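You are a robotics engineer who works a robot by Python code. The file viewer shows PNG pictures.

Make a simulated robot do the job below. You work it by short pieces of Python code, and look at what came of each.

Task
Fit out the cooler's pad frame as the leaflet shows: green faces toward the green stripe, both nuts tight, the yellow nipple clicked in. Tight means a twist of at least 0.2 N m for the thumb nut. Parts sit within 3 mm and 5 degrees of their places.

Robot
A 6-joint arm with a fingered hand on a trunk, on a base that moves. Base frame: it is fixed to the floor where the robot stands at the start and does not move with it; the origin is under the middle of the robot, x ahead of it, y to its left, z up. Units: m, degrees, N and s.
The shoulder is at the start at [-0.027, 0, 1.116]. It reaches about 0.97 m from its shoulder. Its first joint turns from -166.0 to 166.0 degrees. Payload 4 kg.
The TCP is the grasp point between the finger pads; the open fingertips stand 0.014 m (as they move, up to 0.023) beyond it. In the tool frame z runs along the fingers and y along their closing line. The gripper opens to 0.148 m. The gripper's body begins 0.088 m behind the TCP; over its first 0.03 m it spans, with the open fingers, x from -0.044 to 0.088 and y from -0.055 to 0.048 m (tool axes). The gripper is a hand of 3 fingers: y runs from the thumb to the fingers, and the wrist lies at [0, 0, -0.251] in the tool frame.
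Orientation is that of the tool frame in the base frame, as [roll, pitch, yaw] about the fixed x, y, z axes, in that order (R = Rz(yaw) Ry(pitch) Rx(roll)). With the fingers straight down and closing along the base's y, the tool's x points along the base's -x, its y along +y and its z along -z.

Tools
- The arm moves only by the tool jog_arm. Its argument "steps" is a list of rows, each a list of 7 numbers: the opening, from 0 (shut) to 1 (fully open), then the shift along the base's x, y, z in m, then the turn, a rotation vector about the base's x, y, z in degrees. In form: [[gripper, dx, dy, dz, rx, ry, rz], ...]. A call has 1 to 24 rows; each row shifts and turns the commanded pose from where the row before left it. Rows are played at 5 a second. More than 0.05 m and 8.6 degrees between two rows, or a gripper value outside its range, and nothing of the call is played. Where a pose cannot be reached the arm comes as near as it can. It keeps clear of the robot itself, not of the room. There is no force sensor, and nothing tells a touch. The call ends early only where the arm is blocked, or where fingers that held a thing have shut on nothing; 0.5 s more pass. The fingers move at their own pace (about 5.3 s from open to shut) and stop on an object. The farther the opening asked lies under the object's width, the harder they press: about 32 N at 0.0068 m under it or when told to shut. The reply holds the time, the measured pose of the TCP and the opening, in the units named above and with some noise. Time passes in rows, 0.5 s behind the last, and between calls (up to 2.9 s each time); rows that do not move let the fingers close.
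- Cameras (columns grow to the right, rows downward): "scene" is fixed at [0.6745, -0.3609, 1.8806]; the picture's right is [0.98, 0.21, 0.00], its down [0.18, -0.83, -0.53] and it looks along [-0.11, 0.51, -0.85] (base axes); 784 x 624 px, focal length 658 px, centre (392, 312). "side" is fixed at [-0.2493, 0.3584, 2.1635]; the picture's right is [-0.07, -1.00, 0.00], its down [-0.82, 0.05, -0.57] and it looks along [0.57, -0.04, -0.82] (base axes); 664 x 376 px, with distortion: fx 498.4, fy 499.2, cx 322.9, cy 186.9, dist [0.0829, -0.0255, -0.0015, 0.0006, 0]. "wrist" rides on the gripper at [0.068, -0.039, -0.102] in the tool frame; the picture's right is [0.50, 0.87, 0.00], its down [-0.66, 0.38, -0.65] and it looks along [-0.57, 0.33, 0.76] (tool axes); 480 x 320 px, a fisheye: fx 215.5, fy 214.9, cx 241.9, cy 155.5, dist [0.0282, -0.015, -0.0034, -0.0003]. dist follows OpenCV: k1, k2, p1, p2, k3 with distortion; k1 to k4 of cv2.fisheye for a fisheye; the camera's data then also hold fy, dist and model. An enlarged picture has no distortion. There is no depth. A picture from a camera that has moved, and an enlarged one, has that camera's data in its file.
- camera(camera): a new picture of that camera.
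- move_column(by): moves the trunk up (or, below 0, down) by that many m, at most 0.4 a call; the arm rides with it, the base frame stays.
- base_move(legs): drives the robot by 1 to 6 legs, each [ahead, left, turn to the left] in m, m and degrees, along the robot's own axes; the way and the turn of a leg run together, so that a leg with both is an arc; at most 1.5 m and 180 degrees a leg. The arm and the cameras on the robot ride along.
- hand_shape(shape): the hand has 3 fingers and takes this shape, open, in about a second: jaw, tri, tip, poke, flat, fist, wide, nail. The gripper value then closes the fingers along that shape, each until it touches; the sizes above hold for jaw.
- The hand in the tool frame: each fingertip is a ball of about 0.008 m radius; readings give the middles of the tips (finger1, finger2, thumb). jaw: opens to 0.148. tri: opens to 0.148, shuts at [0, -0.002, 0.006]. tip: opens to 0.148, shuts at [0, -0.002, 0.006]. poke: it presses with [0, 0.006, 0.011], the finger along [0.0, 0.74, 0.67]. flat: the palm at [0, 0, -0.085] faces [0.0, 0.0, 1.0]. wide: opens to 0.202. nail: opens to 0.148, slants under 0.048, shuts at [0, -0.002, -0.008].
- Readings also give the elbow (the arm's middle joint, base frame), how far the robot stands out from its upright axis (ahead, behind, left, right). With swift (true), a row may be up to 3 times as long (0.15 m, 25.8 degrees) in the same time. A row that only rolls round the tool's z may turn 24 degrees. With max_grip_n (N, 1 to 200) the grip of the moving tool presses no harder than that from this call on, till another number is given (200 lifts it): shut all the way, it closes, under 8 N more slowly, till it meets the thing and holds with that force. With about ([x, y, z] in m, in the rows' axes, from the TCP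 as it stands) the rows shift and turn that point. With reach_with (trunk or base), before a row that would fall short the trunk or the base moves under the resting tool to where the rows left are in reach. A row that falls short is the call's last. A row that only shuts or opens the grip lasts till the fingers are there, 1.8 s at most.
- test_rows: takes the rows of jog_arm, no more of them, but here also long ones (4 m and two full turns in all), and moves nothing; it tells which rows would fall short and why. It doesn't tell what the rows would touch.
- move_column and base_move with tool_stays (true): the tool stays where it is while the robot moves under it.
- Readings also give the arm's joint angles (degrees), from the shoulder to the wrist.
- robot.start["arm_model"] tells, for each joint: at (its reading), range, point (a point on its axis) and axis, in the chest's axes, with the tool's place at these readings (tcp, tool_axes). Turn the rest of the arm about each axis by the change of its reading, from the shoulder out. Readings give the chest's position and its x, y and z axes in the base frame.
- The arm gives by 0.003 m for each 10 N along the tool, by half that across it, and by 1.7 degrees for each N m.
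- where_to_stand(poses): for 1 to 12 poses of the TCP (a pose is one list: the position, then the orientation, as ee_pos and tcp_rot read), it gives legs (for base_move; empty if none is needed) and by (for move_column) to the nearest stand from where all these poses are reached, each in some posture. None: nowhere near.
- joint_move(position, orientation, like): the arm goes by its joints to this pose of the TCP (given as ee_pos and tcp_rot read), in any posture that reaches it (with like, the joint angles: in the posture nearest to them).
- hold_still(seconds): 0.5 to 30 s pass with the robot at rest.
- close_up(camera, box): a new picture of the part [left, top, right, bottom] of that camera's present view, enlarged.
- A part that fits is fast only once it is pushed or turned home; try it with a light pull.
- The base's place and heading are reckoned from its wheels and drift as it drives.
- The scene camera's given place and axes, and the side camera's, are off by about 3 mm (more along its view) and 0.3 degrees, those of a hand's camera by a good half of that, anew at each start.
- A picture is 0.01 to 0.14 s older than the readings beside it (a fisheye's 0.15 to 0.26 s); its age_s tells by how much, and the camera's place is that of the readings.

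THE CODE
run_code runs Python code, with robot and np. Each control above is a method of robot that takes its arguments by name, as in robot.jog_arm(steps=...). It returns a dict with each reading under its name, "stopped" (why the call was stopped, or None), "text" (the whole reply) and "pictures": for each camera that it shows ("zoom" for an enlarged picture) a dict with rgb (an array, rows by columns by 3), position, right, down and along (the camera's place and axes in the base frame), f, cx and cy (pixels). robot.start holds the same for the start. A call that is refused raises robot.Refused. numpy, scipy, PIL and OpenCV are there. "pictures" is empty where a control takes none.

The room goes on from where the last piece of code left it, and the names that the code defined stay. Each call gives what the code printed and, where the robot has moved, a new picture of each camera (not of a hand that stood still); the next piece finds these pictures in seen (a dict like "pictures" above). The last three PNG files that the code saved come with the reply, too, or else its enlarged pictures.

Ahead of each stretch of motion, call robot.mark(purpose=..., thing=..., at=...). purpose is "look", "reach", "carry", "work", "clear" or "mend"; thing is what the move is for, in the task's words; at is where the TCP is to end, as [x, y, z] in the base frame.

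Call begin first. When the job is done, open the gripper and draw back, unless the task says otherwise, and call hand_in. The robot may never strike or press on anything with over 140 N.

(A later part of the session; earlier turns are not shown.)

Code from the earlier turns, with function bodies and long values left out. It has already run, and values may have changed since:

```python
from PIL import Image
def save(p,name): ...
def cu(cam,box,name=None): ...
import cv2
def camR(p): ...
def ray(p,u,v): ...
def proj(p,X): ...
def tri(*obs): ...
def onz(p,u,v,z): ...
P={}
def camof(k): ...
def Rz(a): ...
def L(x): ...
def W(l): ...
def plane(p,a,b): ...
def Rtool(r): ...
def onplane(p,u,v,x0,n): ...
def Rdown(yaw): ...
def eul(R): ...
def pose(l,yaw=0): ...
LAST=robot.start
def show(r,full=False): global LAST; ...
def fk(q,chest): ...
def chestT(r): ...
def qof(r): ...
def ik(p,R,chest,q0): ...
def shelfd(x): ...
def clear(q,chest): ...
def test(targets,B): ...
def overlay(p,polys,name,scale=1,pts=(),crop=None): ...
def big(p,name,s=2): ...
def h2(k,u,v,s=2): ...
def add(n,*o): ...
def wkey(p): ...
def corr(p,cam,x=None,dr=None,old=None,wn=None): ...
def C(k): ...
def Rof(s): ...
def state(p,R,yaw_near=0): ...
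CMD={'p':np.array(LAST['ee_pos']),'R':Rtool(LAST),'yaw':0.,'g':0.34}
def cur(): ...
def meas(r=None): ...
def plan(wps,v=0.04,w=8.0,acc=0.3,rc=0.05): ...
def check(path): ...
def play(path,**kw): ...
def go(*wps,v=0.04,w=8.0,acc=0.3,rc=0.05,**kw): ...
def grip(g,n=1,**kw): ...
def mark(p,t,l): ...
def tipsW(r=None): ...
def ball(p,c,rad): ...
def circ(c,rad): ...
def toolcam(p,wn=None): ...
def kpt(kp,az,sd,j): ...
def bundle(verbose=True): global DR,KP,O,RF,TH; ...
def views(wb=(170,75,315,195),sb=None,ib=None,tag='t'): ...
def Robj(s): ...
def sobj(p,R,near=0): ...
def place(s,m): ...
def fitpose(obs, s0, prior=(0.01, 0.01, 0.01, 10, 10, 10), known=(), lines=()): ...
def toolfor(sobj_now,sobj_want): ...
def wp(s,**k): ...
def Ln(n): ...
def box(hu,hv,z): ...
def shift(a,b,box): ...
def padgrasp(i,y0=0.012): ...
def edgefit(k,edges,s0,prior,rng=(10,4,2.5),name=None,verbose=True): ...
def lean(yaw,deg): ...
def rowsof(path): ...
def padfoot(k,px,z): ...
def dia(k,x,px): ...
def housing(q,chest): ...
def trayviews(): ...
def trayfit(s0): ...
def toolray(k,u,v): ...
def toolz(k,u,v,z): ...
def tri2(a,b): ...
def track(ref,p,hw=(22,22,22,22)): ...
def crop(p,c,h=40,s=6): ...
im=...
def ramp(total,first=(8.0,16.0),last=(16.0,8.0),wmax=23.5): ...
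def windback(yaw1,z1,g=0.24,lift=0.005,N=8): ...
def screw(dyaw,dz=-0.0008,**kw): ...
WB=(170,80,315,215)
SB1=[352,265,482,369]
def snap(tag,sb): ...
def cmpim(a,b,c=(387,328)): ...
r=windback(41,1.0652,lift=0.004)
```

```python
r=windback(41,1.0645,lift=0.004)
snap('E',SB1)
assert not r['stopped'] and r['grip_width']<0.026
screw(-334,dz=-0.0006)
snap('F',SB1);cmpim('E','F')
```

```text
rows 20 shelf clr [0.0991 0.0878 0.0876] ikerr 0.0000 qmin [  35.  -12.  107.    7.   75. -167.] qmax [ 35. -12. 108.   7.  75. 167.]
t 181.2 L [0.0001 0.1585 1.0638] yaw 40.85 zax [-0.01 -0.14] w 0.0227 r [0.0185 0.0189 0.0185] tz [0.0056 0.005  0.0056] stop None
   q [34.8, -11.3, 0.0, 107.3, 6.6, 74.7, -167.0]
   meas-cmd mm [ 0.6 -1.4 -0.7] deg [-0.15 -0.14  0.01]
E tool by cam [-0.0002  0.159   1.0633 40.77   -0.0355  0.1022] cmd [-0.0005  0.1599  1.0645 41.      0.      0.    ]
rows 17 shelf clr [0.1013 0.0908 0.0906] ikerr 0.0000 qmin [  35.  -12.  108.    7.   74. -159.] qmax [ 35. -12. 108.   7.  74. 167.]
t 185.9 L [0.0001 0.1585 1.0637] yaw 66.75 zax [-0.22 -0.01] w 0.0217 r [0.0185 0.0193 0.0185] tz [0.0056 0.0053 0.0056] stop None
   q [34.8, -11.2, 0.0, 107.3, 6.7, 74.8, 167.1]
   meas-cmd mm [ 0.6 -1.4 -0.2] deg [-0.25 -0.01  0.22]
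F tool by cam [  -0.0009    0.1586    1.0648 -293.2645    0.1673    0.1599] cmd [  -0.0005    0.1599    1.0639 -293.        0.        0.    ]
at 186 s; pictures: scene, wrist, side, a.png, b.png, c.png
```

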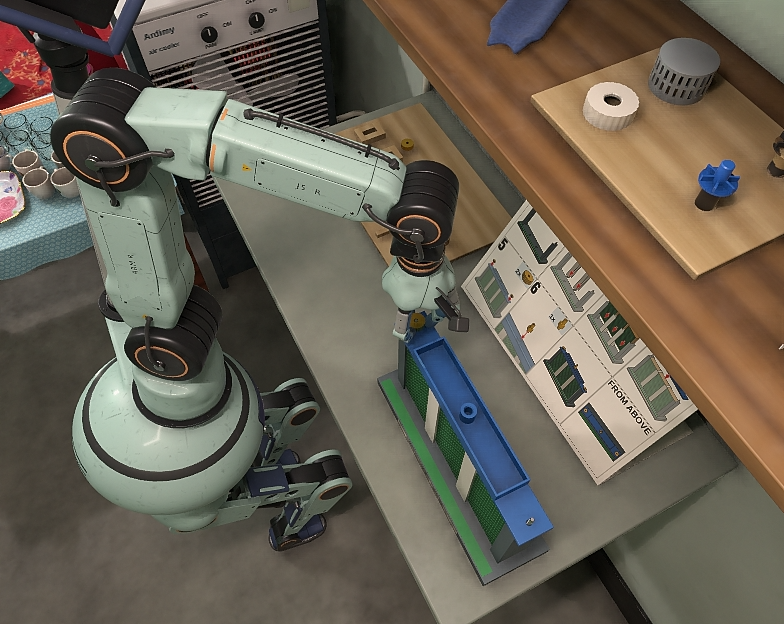

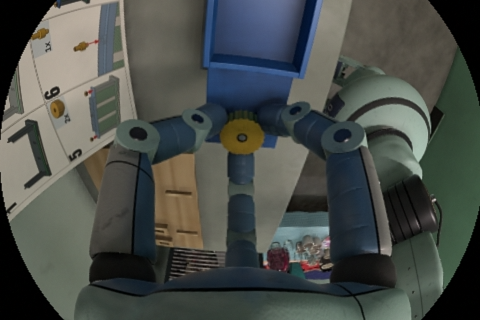

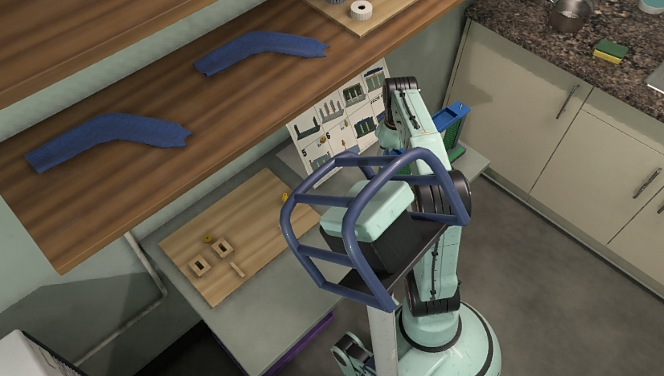

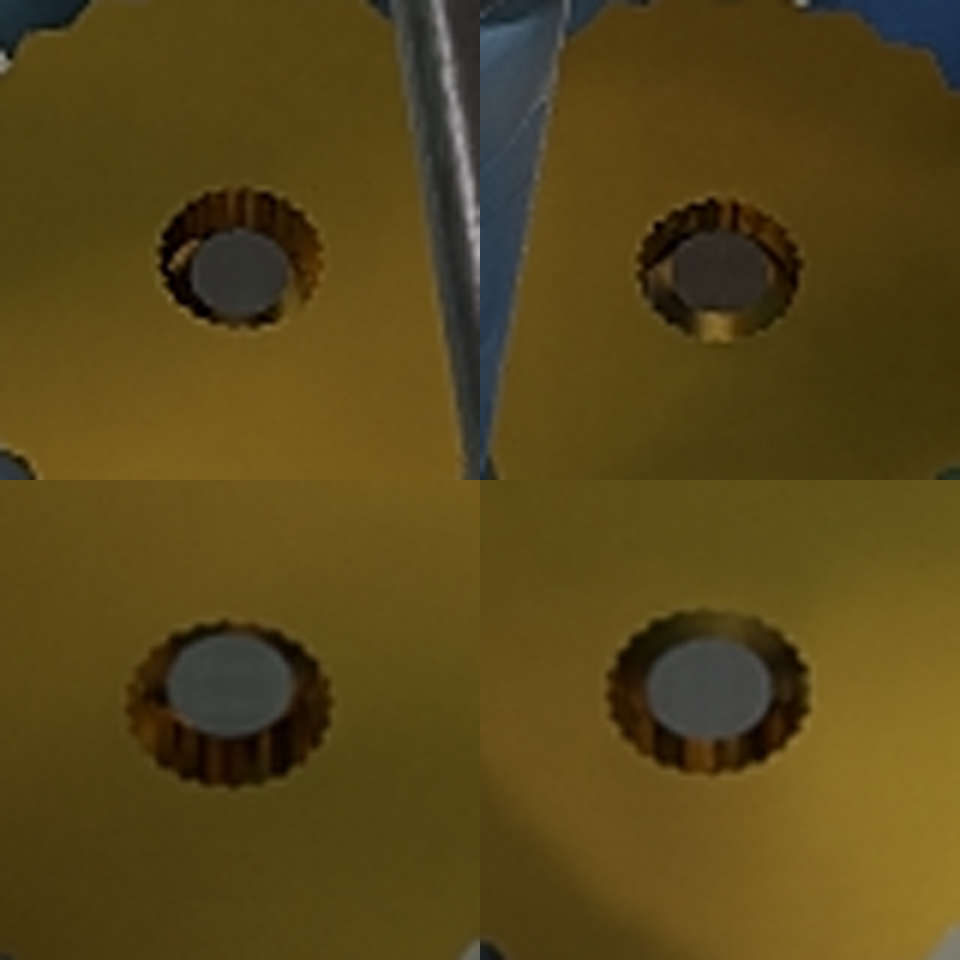

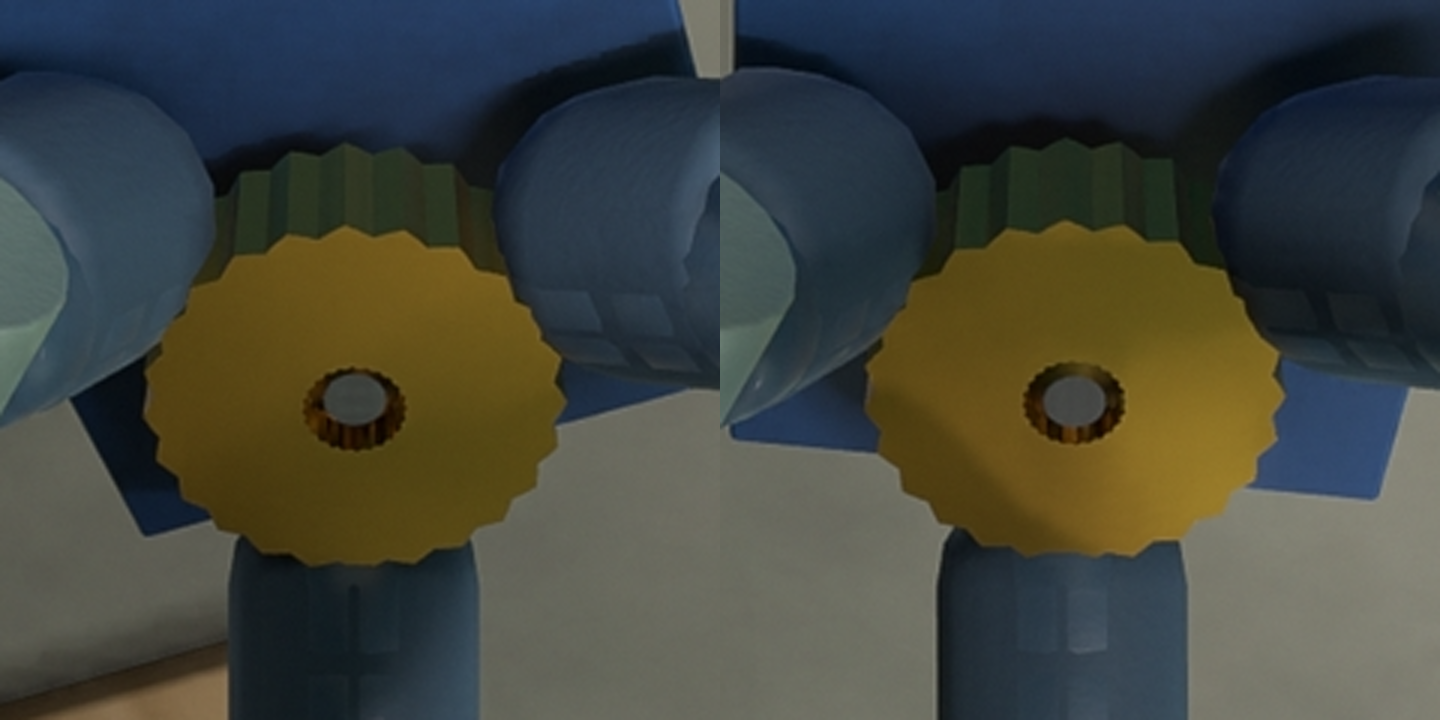

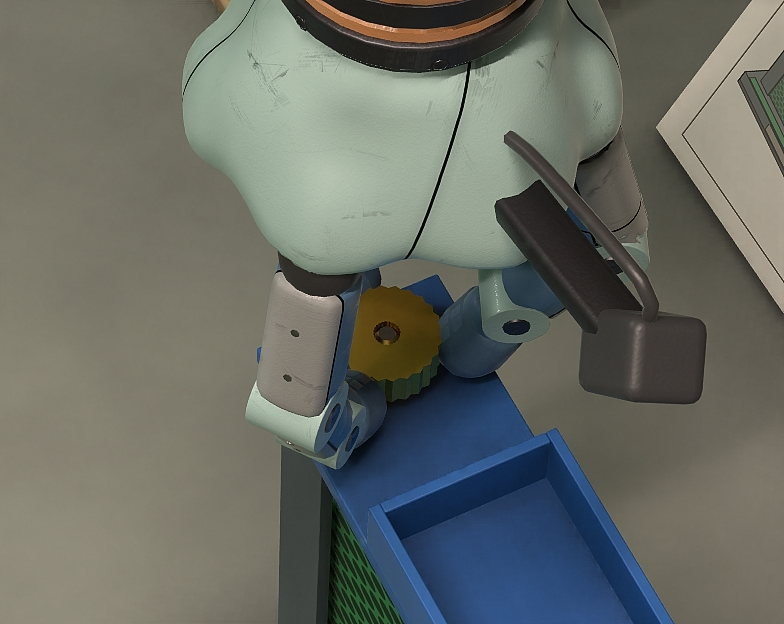

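```python
r=windback(41,1.0639,lift=0.0045)
snap('G',SB1)
assert not r['stopped'] and r['grip_width']<0.026
screw(-334,dz=-0.0008)
snap('H',SB1);cmpim('G','H')
print('tray',shift(P['sA'],P['sH'],(360,480,480,580)))
```

```text
rows 20 shelf clr [0.0992 0.0878 0.0877] ikerr 0.0000 qmin [  35.  -12.  107.    7.   74. -167.] qmax [ 35. -12. 108.   7.  75. 167.]
t 192.5 L [0.0004 0.1594 1.0653] yaw 40.95 zax [0.08 0.07] w 0.0221 r [0.0187 0.0191 0.0185] tz [0.0063 0.0045 0.0056] stop None
   q [34.9, -11.3, 0.0, 107.3, 6.8, 74.8, -167.3]
   meas-cmd mm [ 0.9 -0.5  1.4] deg [-0.05  0.07 -0.08]
G tool by cam [ 0.0001  0.1591  1.0644 40.8846  0.0992 -0.0658] cmd [-0.0005  0.1599  1.0639 41.      0.      0.    ]
rows 17 shelf clr [0.1017 0.0913 0.0911] ikerr 0.0000 qmin [  35.  -12.  108.    7.   74. -159.] qmax [ 35. -12. 108.   7.  74. 167.]
t 196.3 L [0.0005 0.1577 1.0637] yaw 66.75 zax [ 0.09 -0.04] w 0.0221 r [0.0198 0.0181 0.0174] tz [0.0058 0.0055 0.0062] stop None
   q [34.8, -11.3, 0.0, 107.5, 6.7, 74.4, 167.0]
   meas-cmd mm [ 1.1 -2.2  0.6] deg [-0.25 -0.04 -0.09]
H tool by cam [  -0.0004    0.159     1.0629 -293.1987   -0.1539   -0.0069] cmd [  -0.0005    0.1599    1.0631 -293.        0.        0.    ]
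tray [-0.02 -0.02  0.97]
at 196 s; pictures: scene, wrist, side, a.png, b.png, c.png
```

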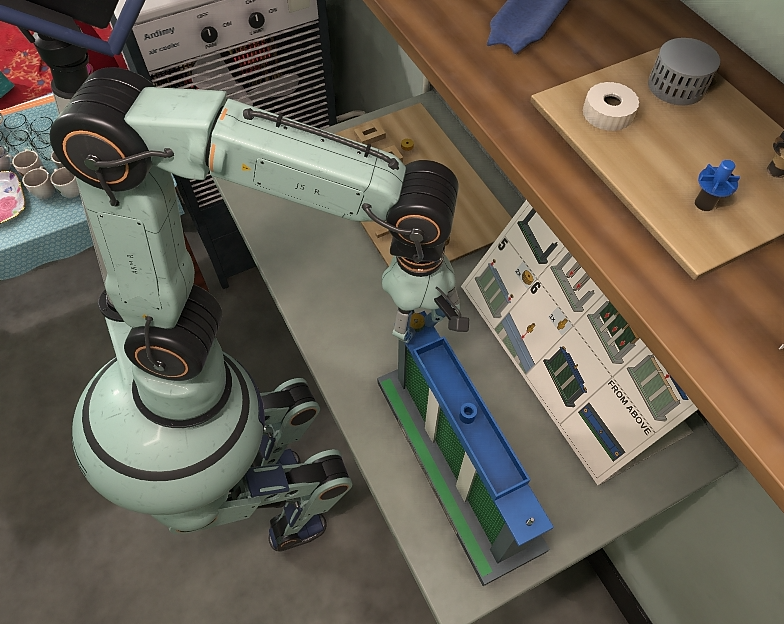

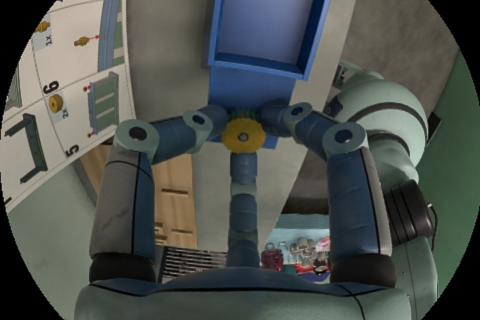

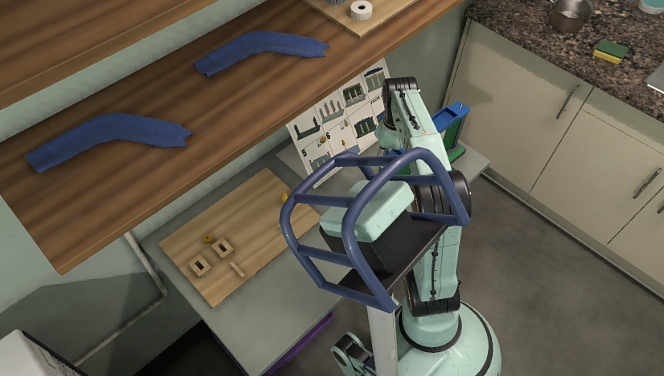

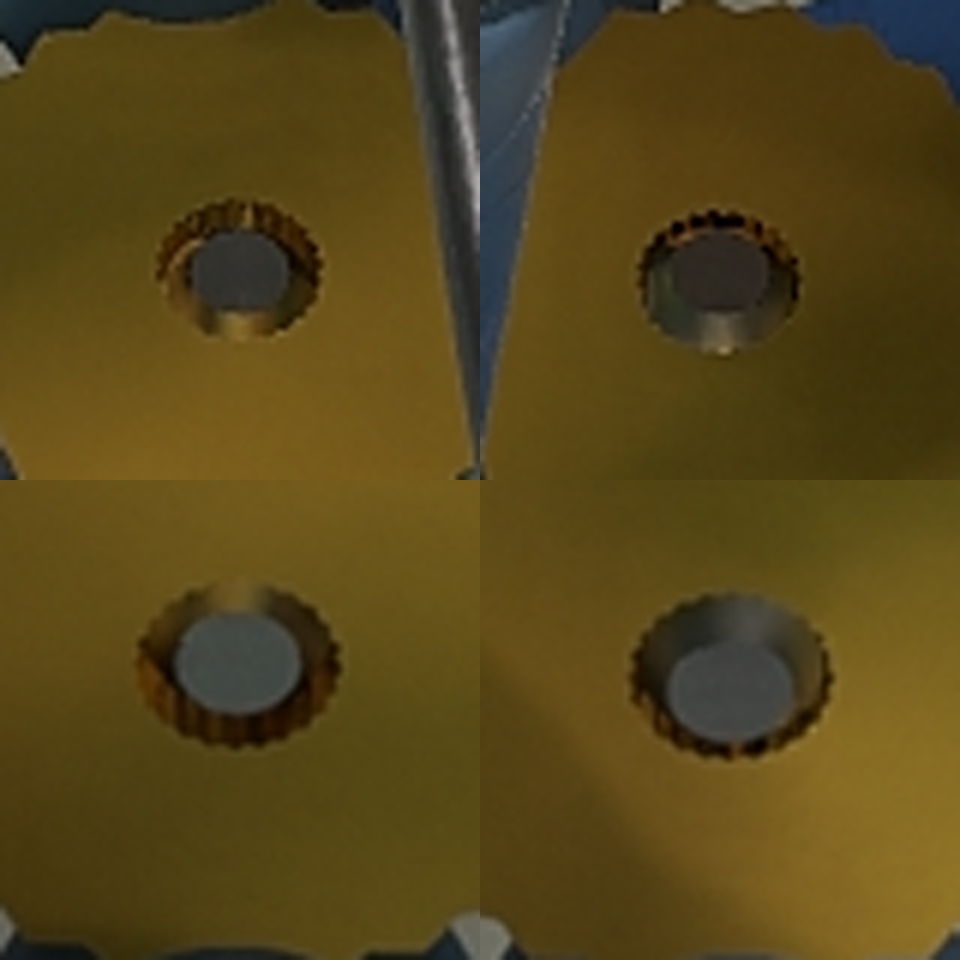

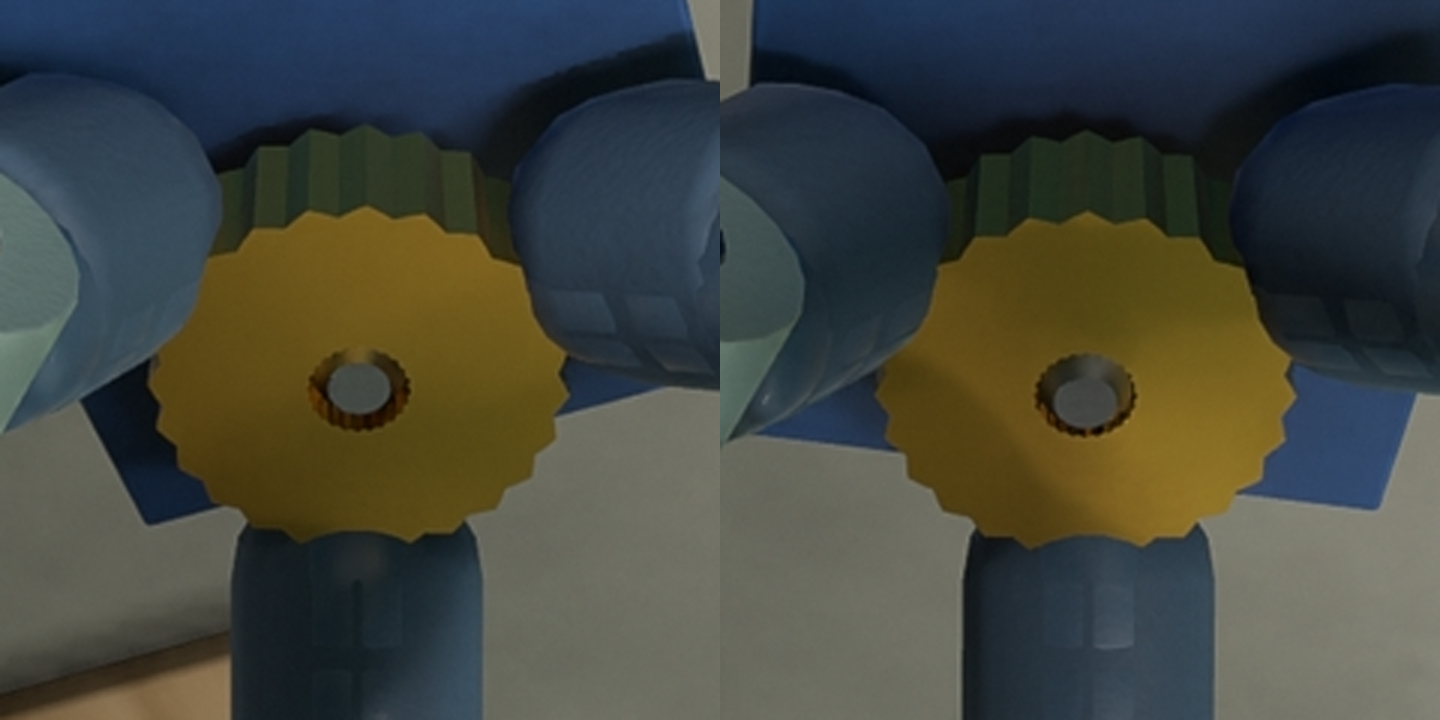

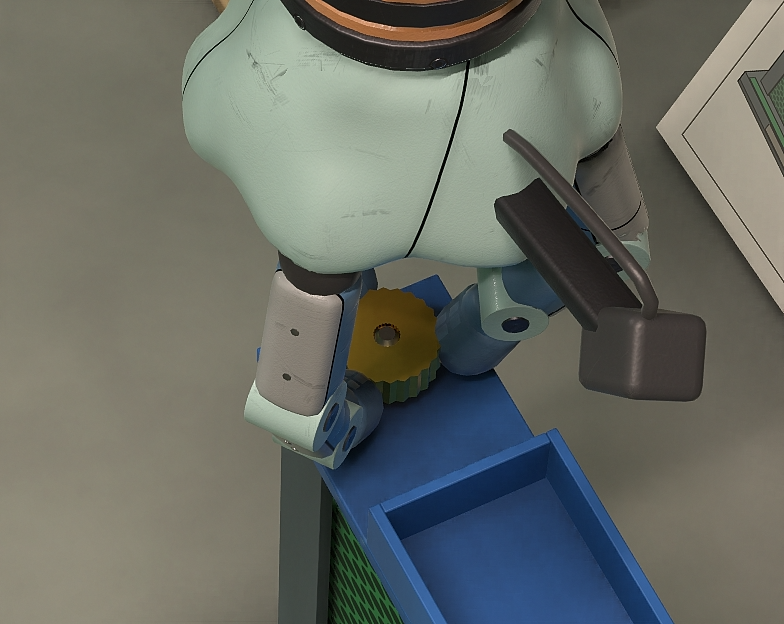

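```python
r=windback(41,1.0617,lift=0.0045)
snap('I',SB1)
assert not r['stopped'] and r['grip_width']<0.026
screw(-334,dz=-0.0005)
snap('J',SB1);cmpim('I','J')
print('tray',shift(P['sA'],P['sJ'],(360,480,480,580)))
```

```text
rows 20 shelf clr [0.0995 0.0883 0.0882] ikerr 0.0000 qmin [  35.  -12.  107.    7.   74. -167.] qmax [ 35. -12. 108.   7.  75. 167.]
t 202.3 L [0.0015 0.1577 1.0618] yaw 40.35 zax [0.36 0.04] w 0.0229 r [0.0192 0.0186 0.0179] tz [0.0059 0.0066 0.0051] stop None
   q [35.0, -11.2, 0.0, 107.7, 6.9, 74.1, -167.1]
   meas-cmd mm [ 2.1 -2.2  0.1] deg [-0.65  0.04 -0.36]
I tool by cam [-0.0002  0.1576  1.0602 40.5399  0.1409 -0.2983] cmd [-0.0005  0.1599  1.0617 41.      0.      0.    ]
rows 17 shelf clr [0.1026 0.0926 0.0924] ikerr 0.0000 qmin [  35.  -12.  108.    7.   74. -159.] qmax [ 35. -12. 108.   7.  74. 167.]
t 206.2 L [0.0017 0.1579 1.0619] yaw 66.95 zax [ 0.03 -0.45] w 0.0237 r [0.0199 0.0191 0.018 ] tz [0.0053 0.0051 0.0064] stop None
   q [34.6, -11.3, 0.0, 107.8, 6.4, 73.9, 166.9]
   meas-cmd mm [ 2.2 -2.   0.7] deg [-0.05 -0.45 -0.03]
J tool by cam [   0.001     0.1579    1.0613 -293.0194   -0.334     0.0177] cmd [  -0.0005    0.1599    1.0612 -293.        0.        0.    ]
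tray [-0.08  0.11  0.96]
at 206 s; pictures: scene, wrist, side, a.png, b.png, c.png
```

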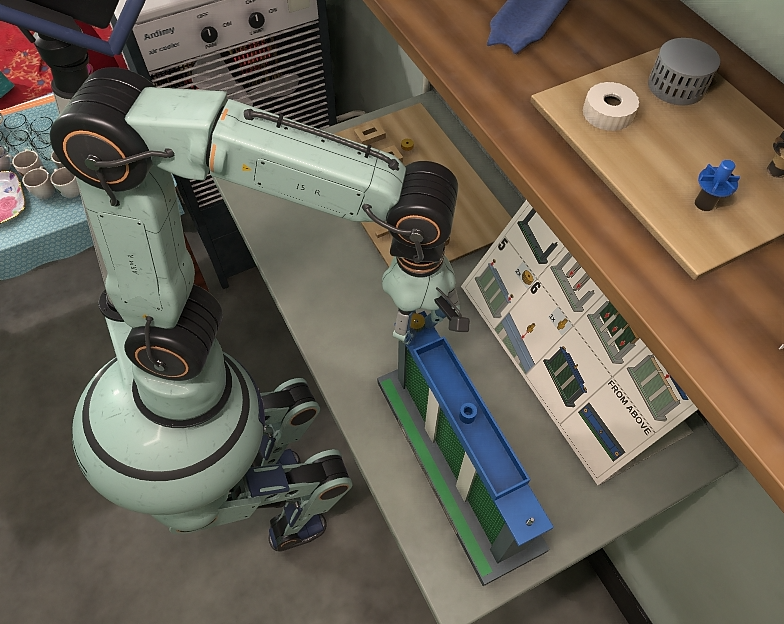

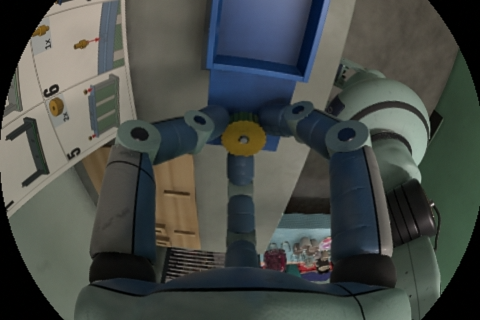

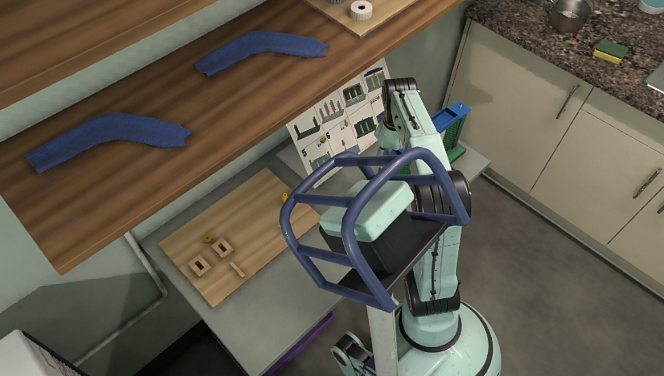

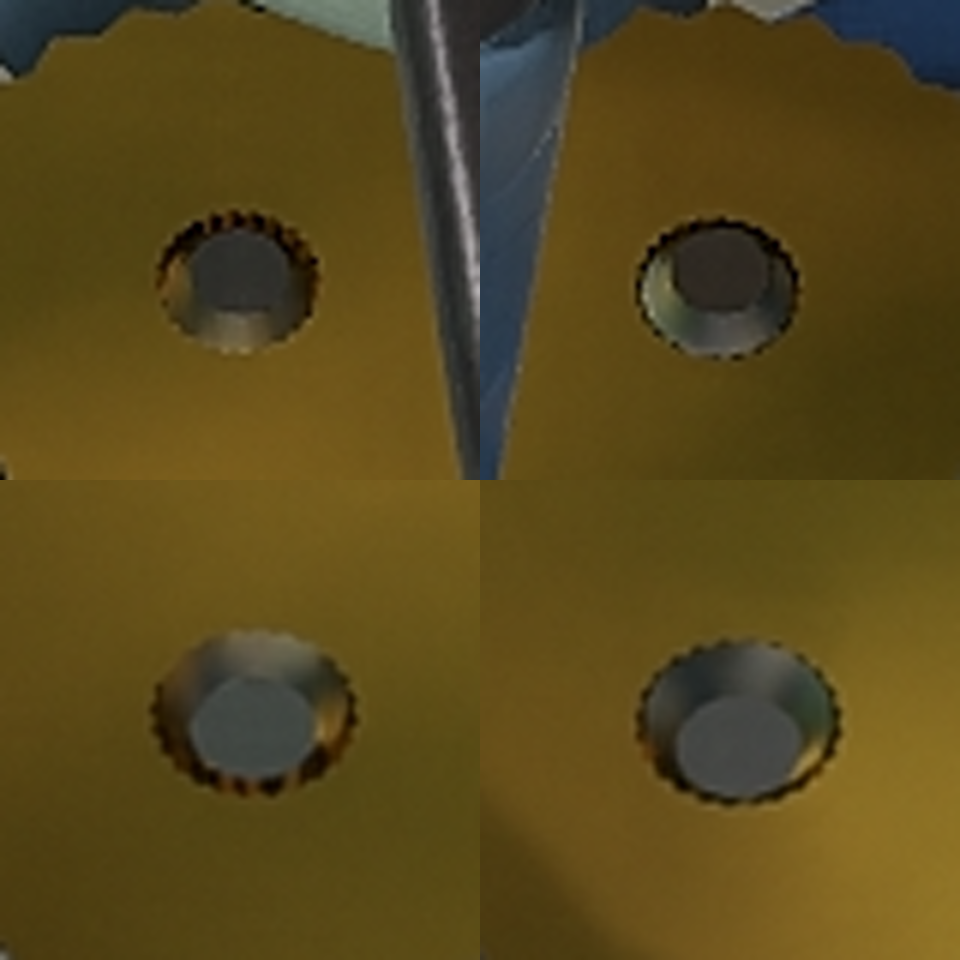

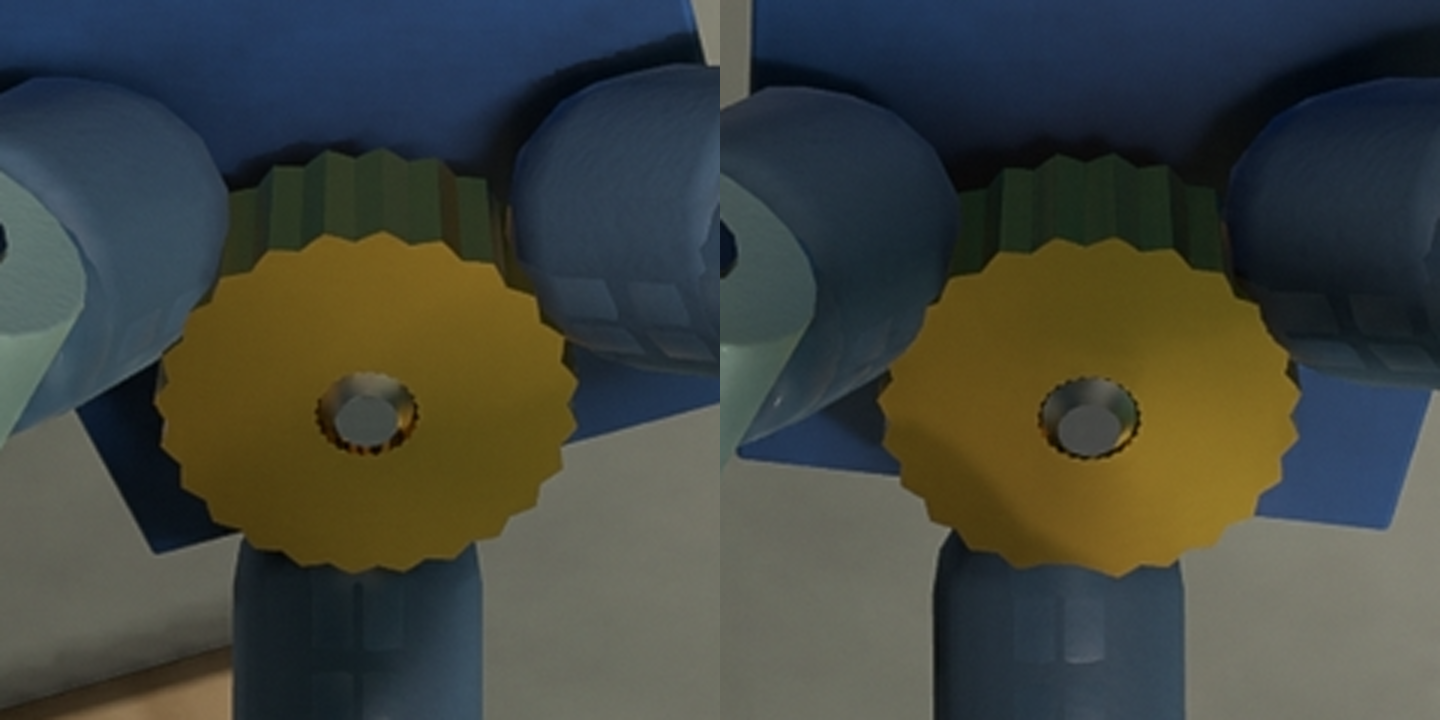

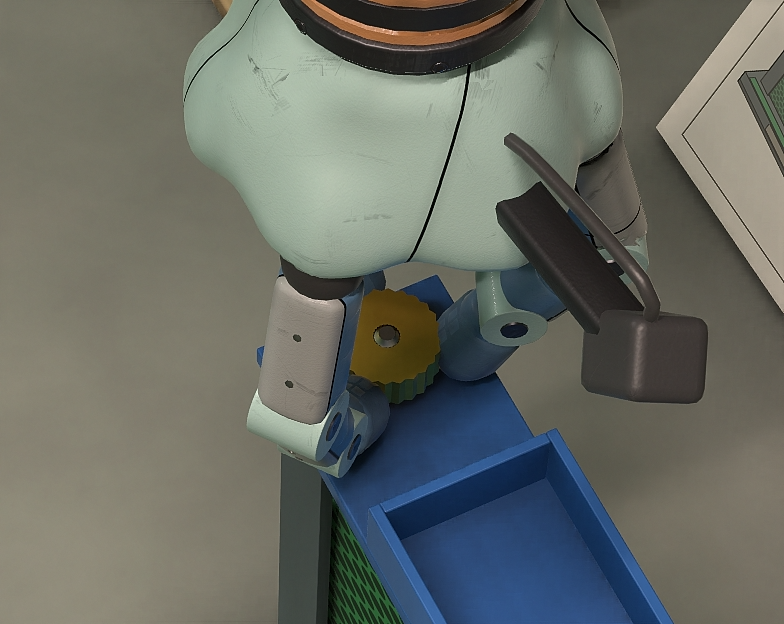

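```python
def avg(n=12):
    S=[]
    for i in range(n):
        r=robot.camera(camera='wrist');p=r['pictures']['wrist']
        S.append(state(*toolcam(p),CMD['yaw'])-cur())
    S=np.array(S);print('avg meas-cmd mm',np.round(S[:,:3].mean(0)*1000,2),'deg',np.round(S[:,3:].mean(0),3),'sd',np.round(S[:,3].std(),3),'t',r.get('time'));return S.mean(0)
try: avg(8)
except Exception as e: print('avg err',e)
r=windback(-172,1.0618,g=0.23,lift=0.006,N=20)
snap('K',SB1)
try: avg(8)
except Exception as e: print('avg err',e)
assert not r['stopped'] and r['grip_width']<0.026
go(dict(yaw=-184,g=0),w=5,acc=0.6)
snap('L',SB1)
try: avg(8)
except Exception as e: print('avg err',e)
cmpim('K','L')
Image.fromarray(np.hstack([crop(P['sK'],(387,340),80,4),crop(P['sL'],(387,340),80,4)])).save('a.png')
```

```text
avg meas-cmd mm [ 1.58 -2.01  0.05] deg [-0.019 -0.334  0.018] sd 0.0 t None
rows 11 shelf clr [0.0994 0.0882 0.088 ] ikerr 0.0000 qmin [ 35. -12. 107.   7.  74.  46.] qmax [ 35. -12. 108.   7.  75. 167.]
t 210.4 L [0.0019 0.159  1.0624] yaw -172.35 zax [0.3  0.04] w 0.0211 r [0.0174 0.0196 0.018 ] tz [0.0059 0.0059 0.0064] stop None
   q [34.8, -11.4, 0.0, 107.8, 6.9, 74.0, 46.0]
   meas-cmd mm [ 2.5 -0.9  0.6] deg [-0.35  0.04 -0.3 ]
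K tool by cam [  -0.0002    0.1582    1.0628 -172.3107   -0.1267   -0.2484] cmd [  -0.0005    0.1599    1.0618 -172.        0.        0.    ]
avg meas-cmd mm [ 0.3  -1.69  1.04] deg [-0.311 -0.127 -0.248] sd 0.0 t None
rows 4 shelf clr [0.1024 0.0922 0.092 ] ikerr 0.0000 qmin [ 35. -12. 108.   7.  74.  48.] qmax [ 35. -12. 108.   7.  74.  58.]
t 212.2 L [0.0003 0.1598 1.0626] yaw 176.15 zax [ 0.19 -0.11] w 0.0222 r [0.0191 0.0179 0.0171] tz [0.0059 0.0056 0.0043] stop None
   q [34.8, -11.4, 0.0, 107.9, 6.8, 74.0, 57.5]
   meas-cmd mm [ 0.8 -0.1  0.8] deg [ 0.15 -0.11 -0.19]
L tool by cam [  -0.0006    0.1596    1.0624 -183.8649   -0.1208   -0.2238] cmd [  -0.0005    0.1599    1.0618 -184.        0.        0.    ]
avg meas-cmd mm [-0.1 -0.3  0.6] deg [ 0.135 -0.121 -0.224] sd 0.0 t None
at 212 s; pictures: scene, wrist, side, b.png, c.png, a.png
```

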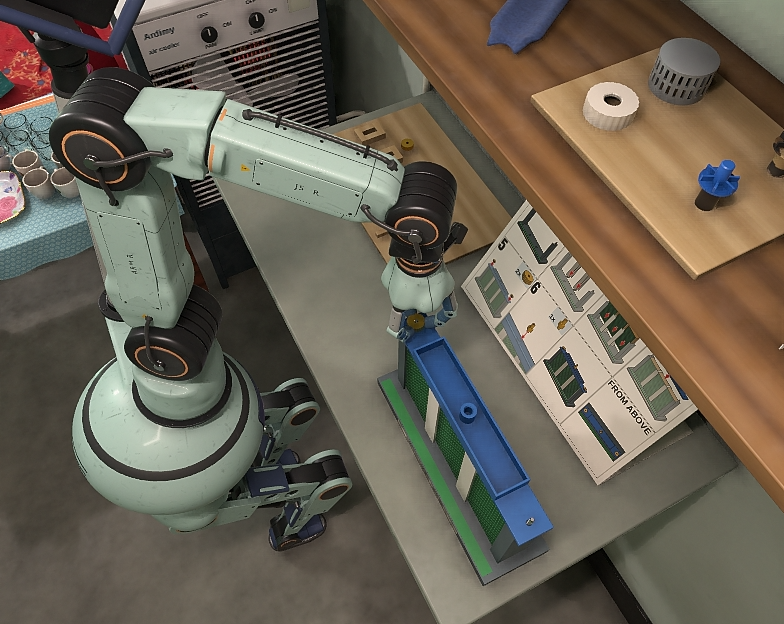

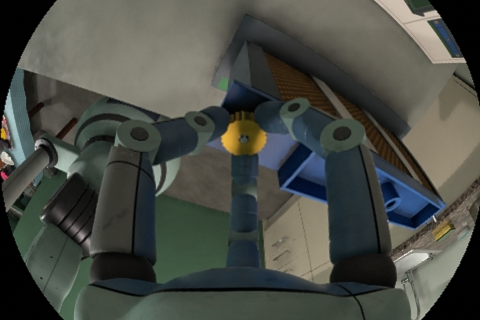

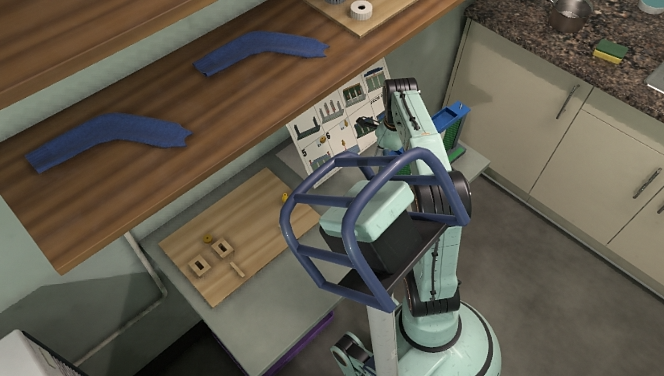

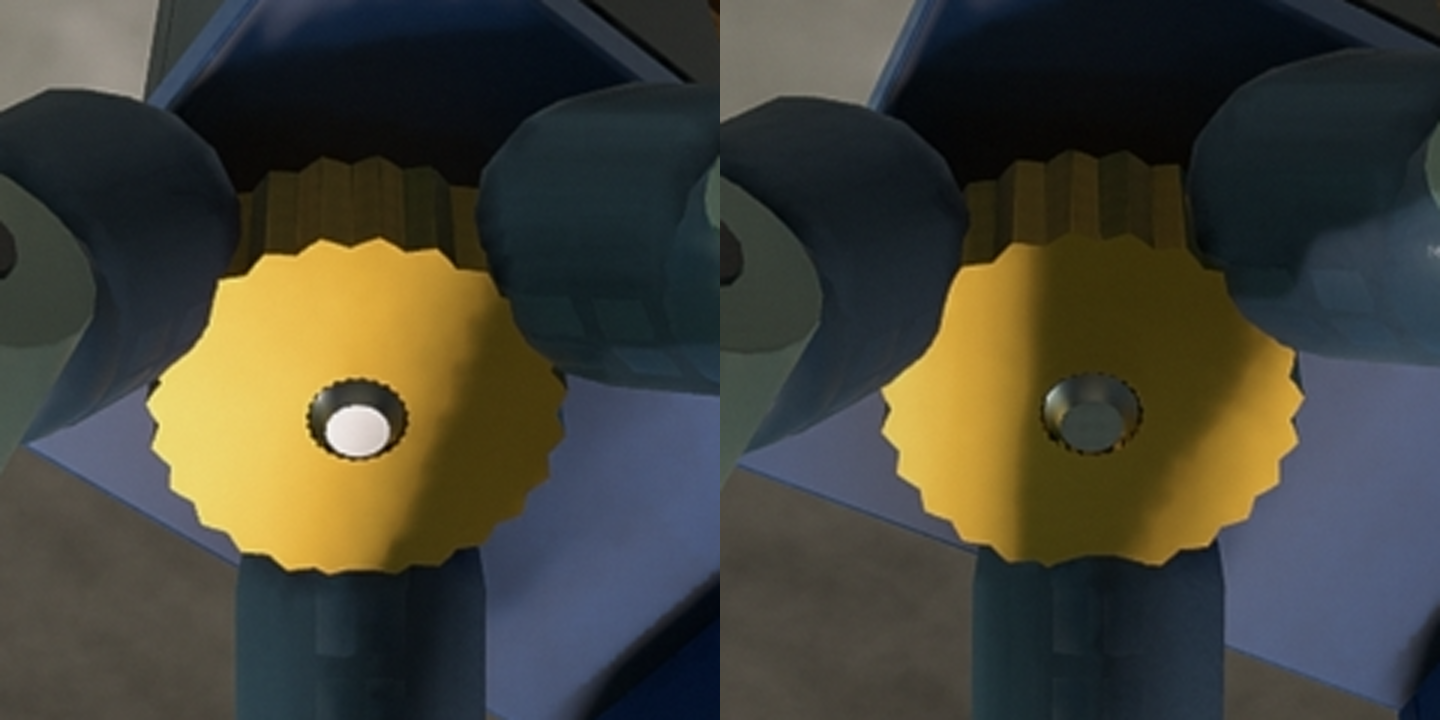

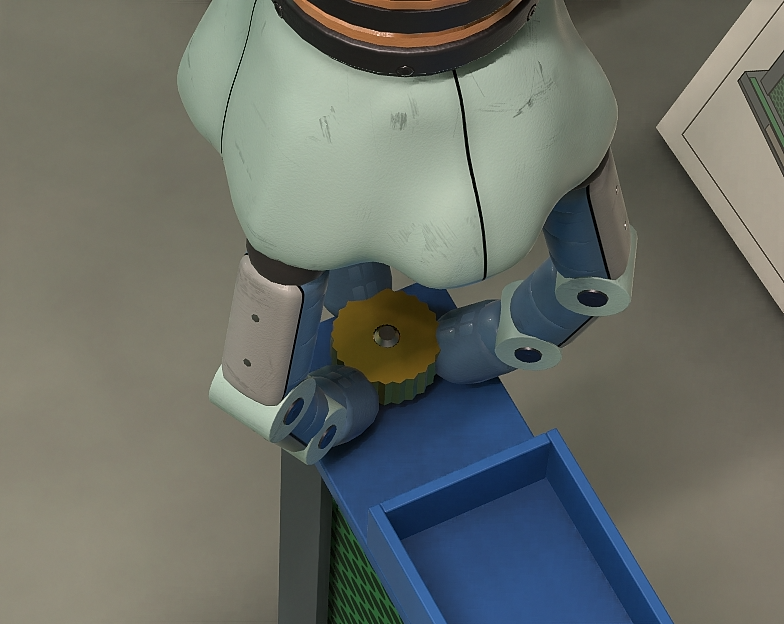

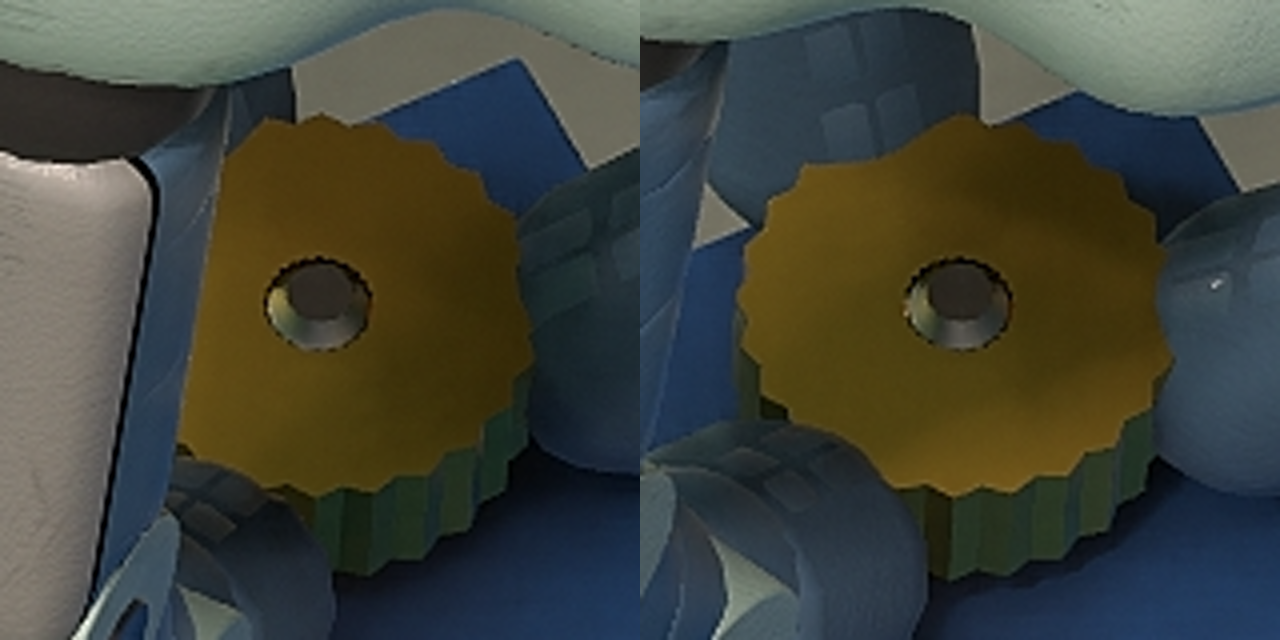

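```python
go(dict(yaw=-196,g=0),w=5,acc=0.6)
snap('M',SB1)
cmpim('L','M')
Image.fromarray(np.hstack([crop(P['sL'],(387,340),80,4),crop(P['sM'],(387,340),80,4)])).save('a.png')
print(LAST['text'])
```

```text
rows 4 shelf clr [0.1024 0.0922 0.092 ] ikerr 0.0000 qmin [ 35. -12. 108.   7.  74.  60.] qmax [ 35. -12. 108.   7.  74.  70.]
t 213.3 L [0.0007 0.1601 1.0628] yaw 164.25 zax [ 0.1  -0.03] w 0.0219 r [0.0177 0.0188 0.0171] tz [0.0061 0.0052 0.0043] stop None
   q [34.9, -11.3, 0.0, 107.7, 6.9, 74.2, 69.2]
   meas-cmd mm [1.3 0.2 1. ] deg [ 0.25 -0.03 -0.1 ]
M tool by cam [  -0.0004    0.1577    1.0603 -195.6041    0.006    -0.0902] cmd [  -0.0005    0.1599    1.0618 -196.        0.        0.    ]
time: 213.3
ee_pos: [0.6031, 0.1236, 1.0628]
tcp_rot: [180.0, -0.1, 22.1]
grip_width: 0.0219
shape: tri
fingertips: [[0.0166, 0.0061, 0.0061], [-0.016, 0.0099, 0.0052], [-0.0005, -0.0171, 0.0043]]
joint angles: [34.9, -11.3, 0.0, 107.7, 6.9, 74.2, 69.2]
elbow: [0.2581, 0.1068, 1.3713]
joints allow a turn about the tool's z of: [100.0, -240.0]
trunk travel left (down, up): [-0.147, 0.17]
robot x, y, heading: [0.2661, 0.087, 37.5]
stands out: [0.392, 0.316, 0.331, 0.26]
chest position: [0.2151, 0.0474, 1.0033]
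chest axes: [[0.776, 0.5991, -0.1972], [-0.6112, 0.7915, -0.0004], [0.1559, 0.1208, 0.9804]]
at 213 s; pictures: scene, wrist, side, b.png, c.png, a.png
```

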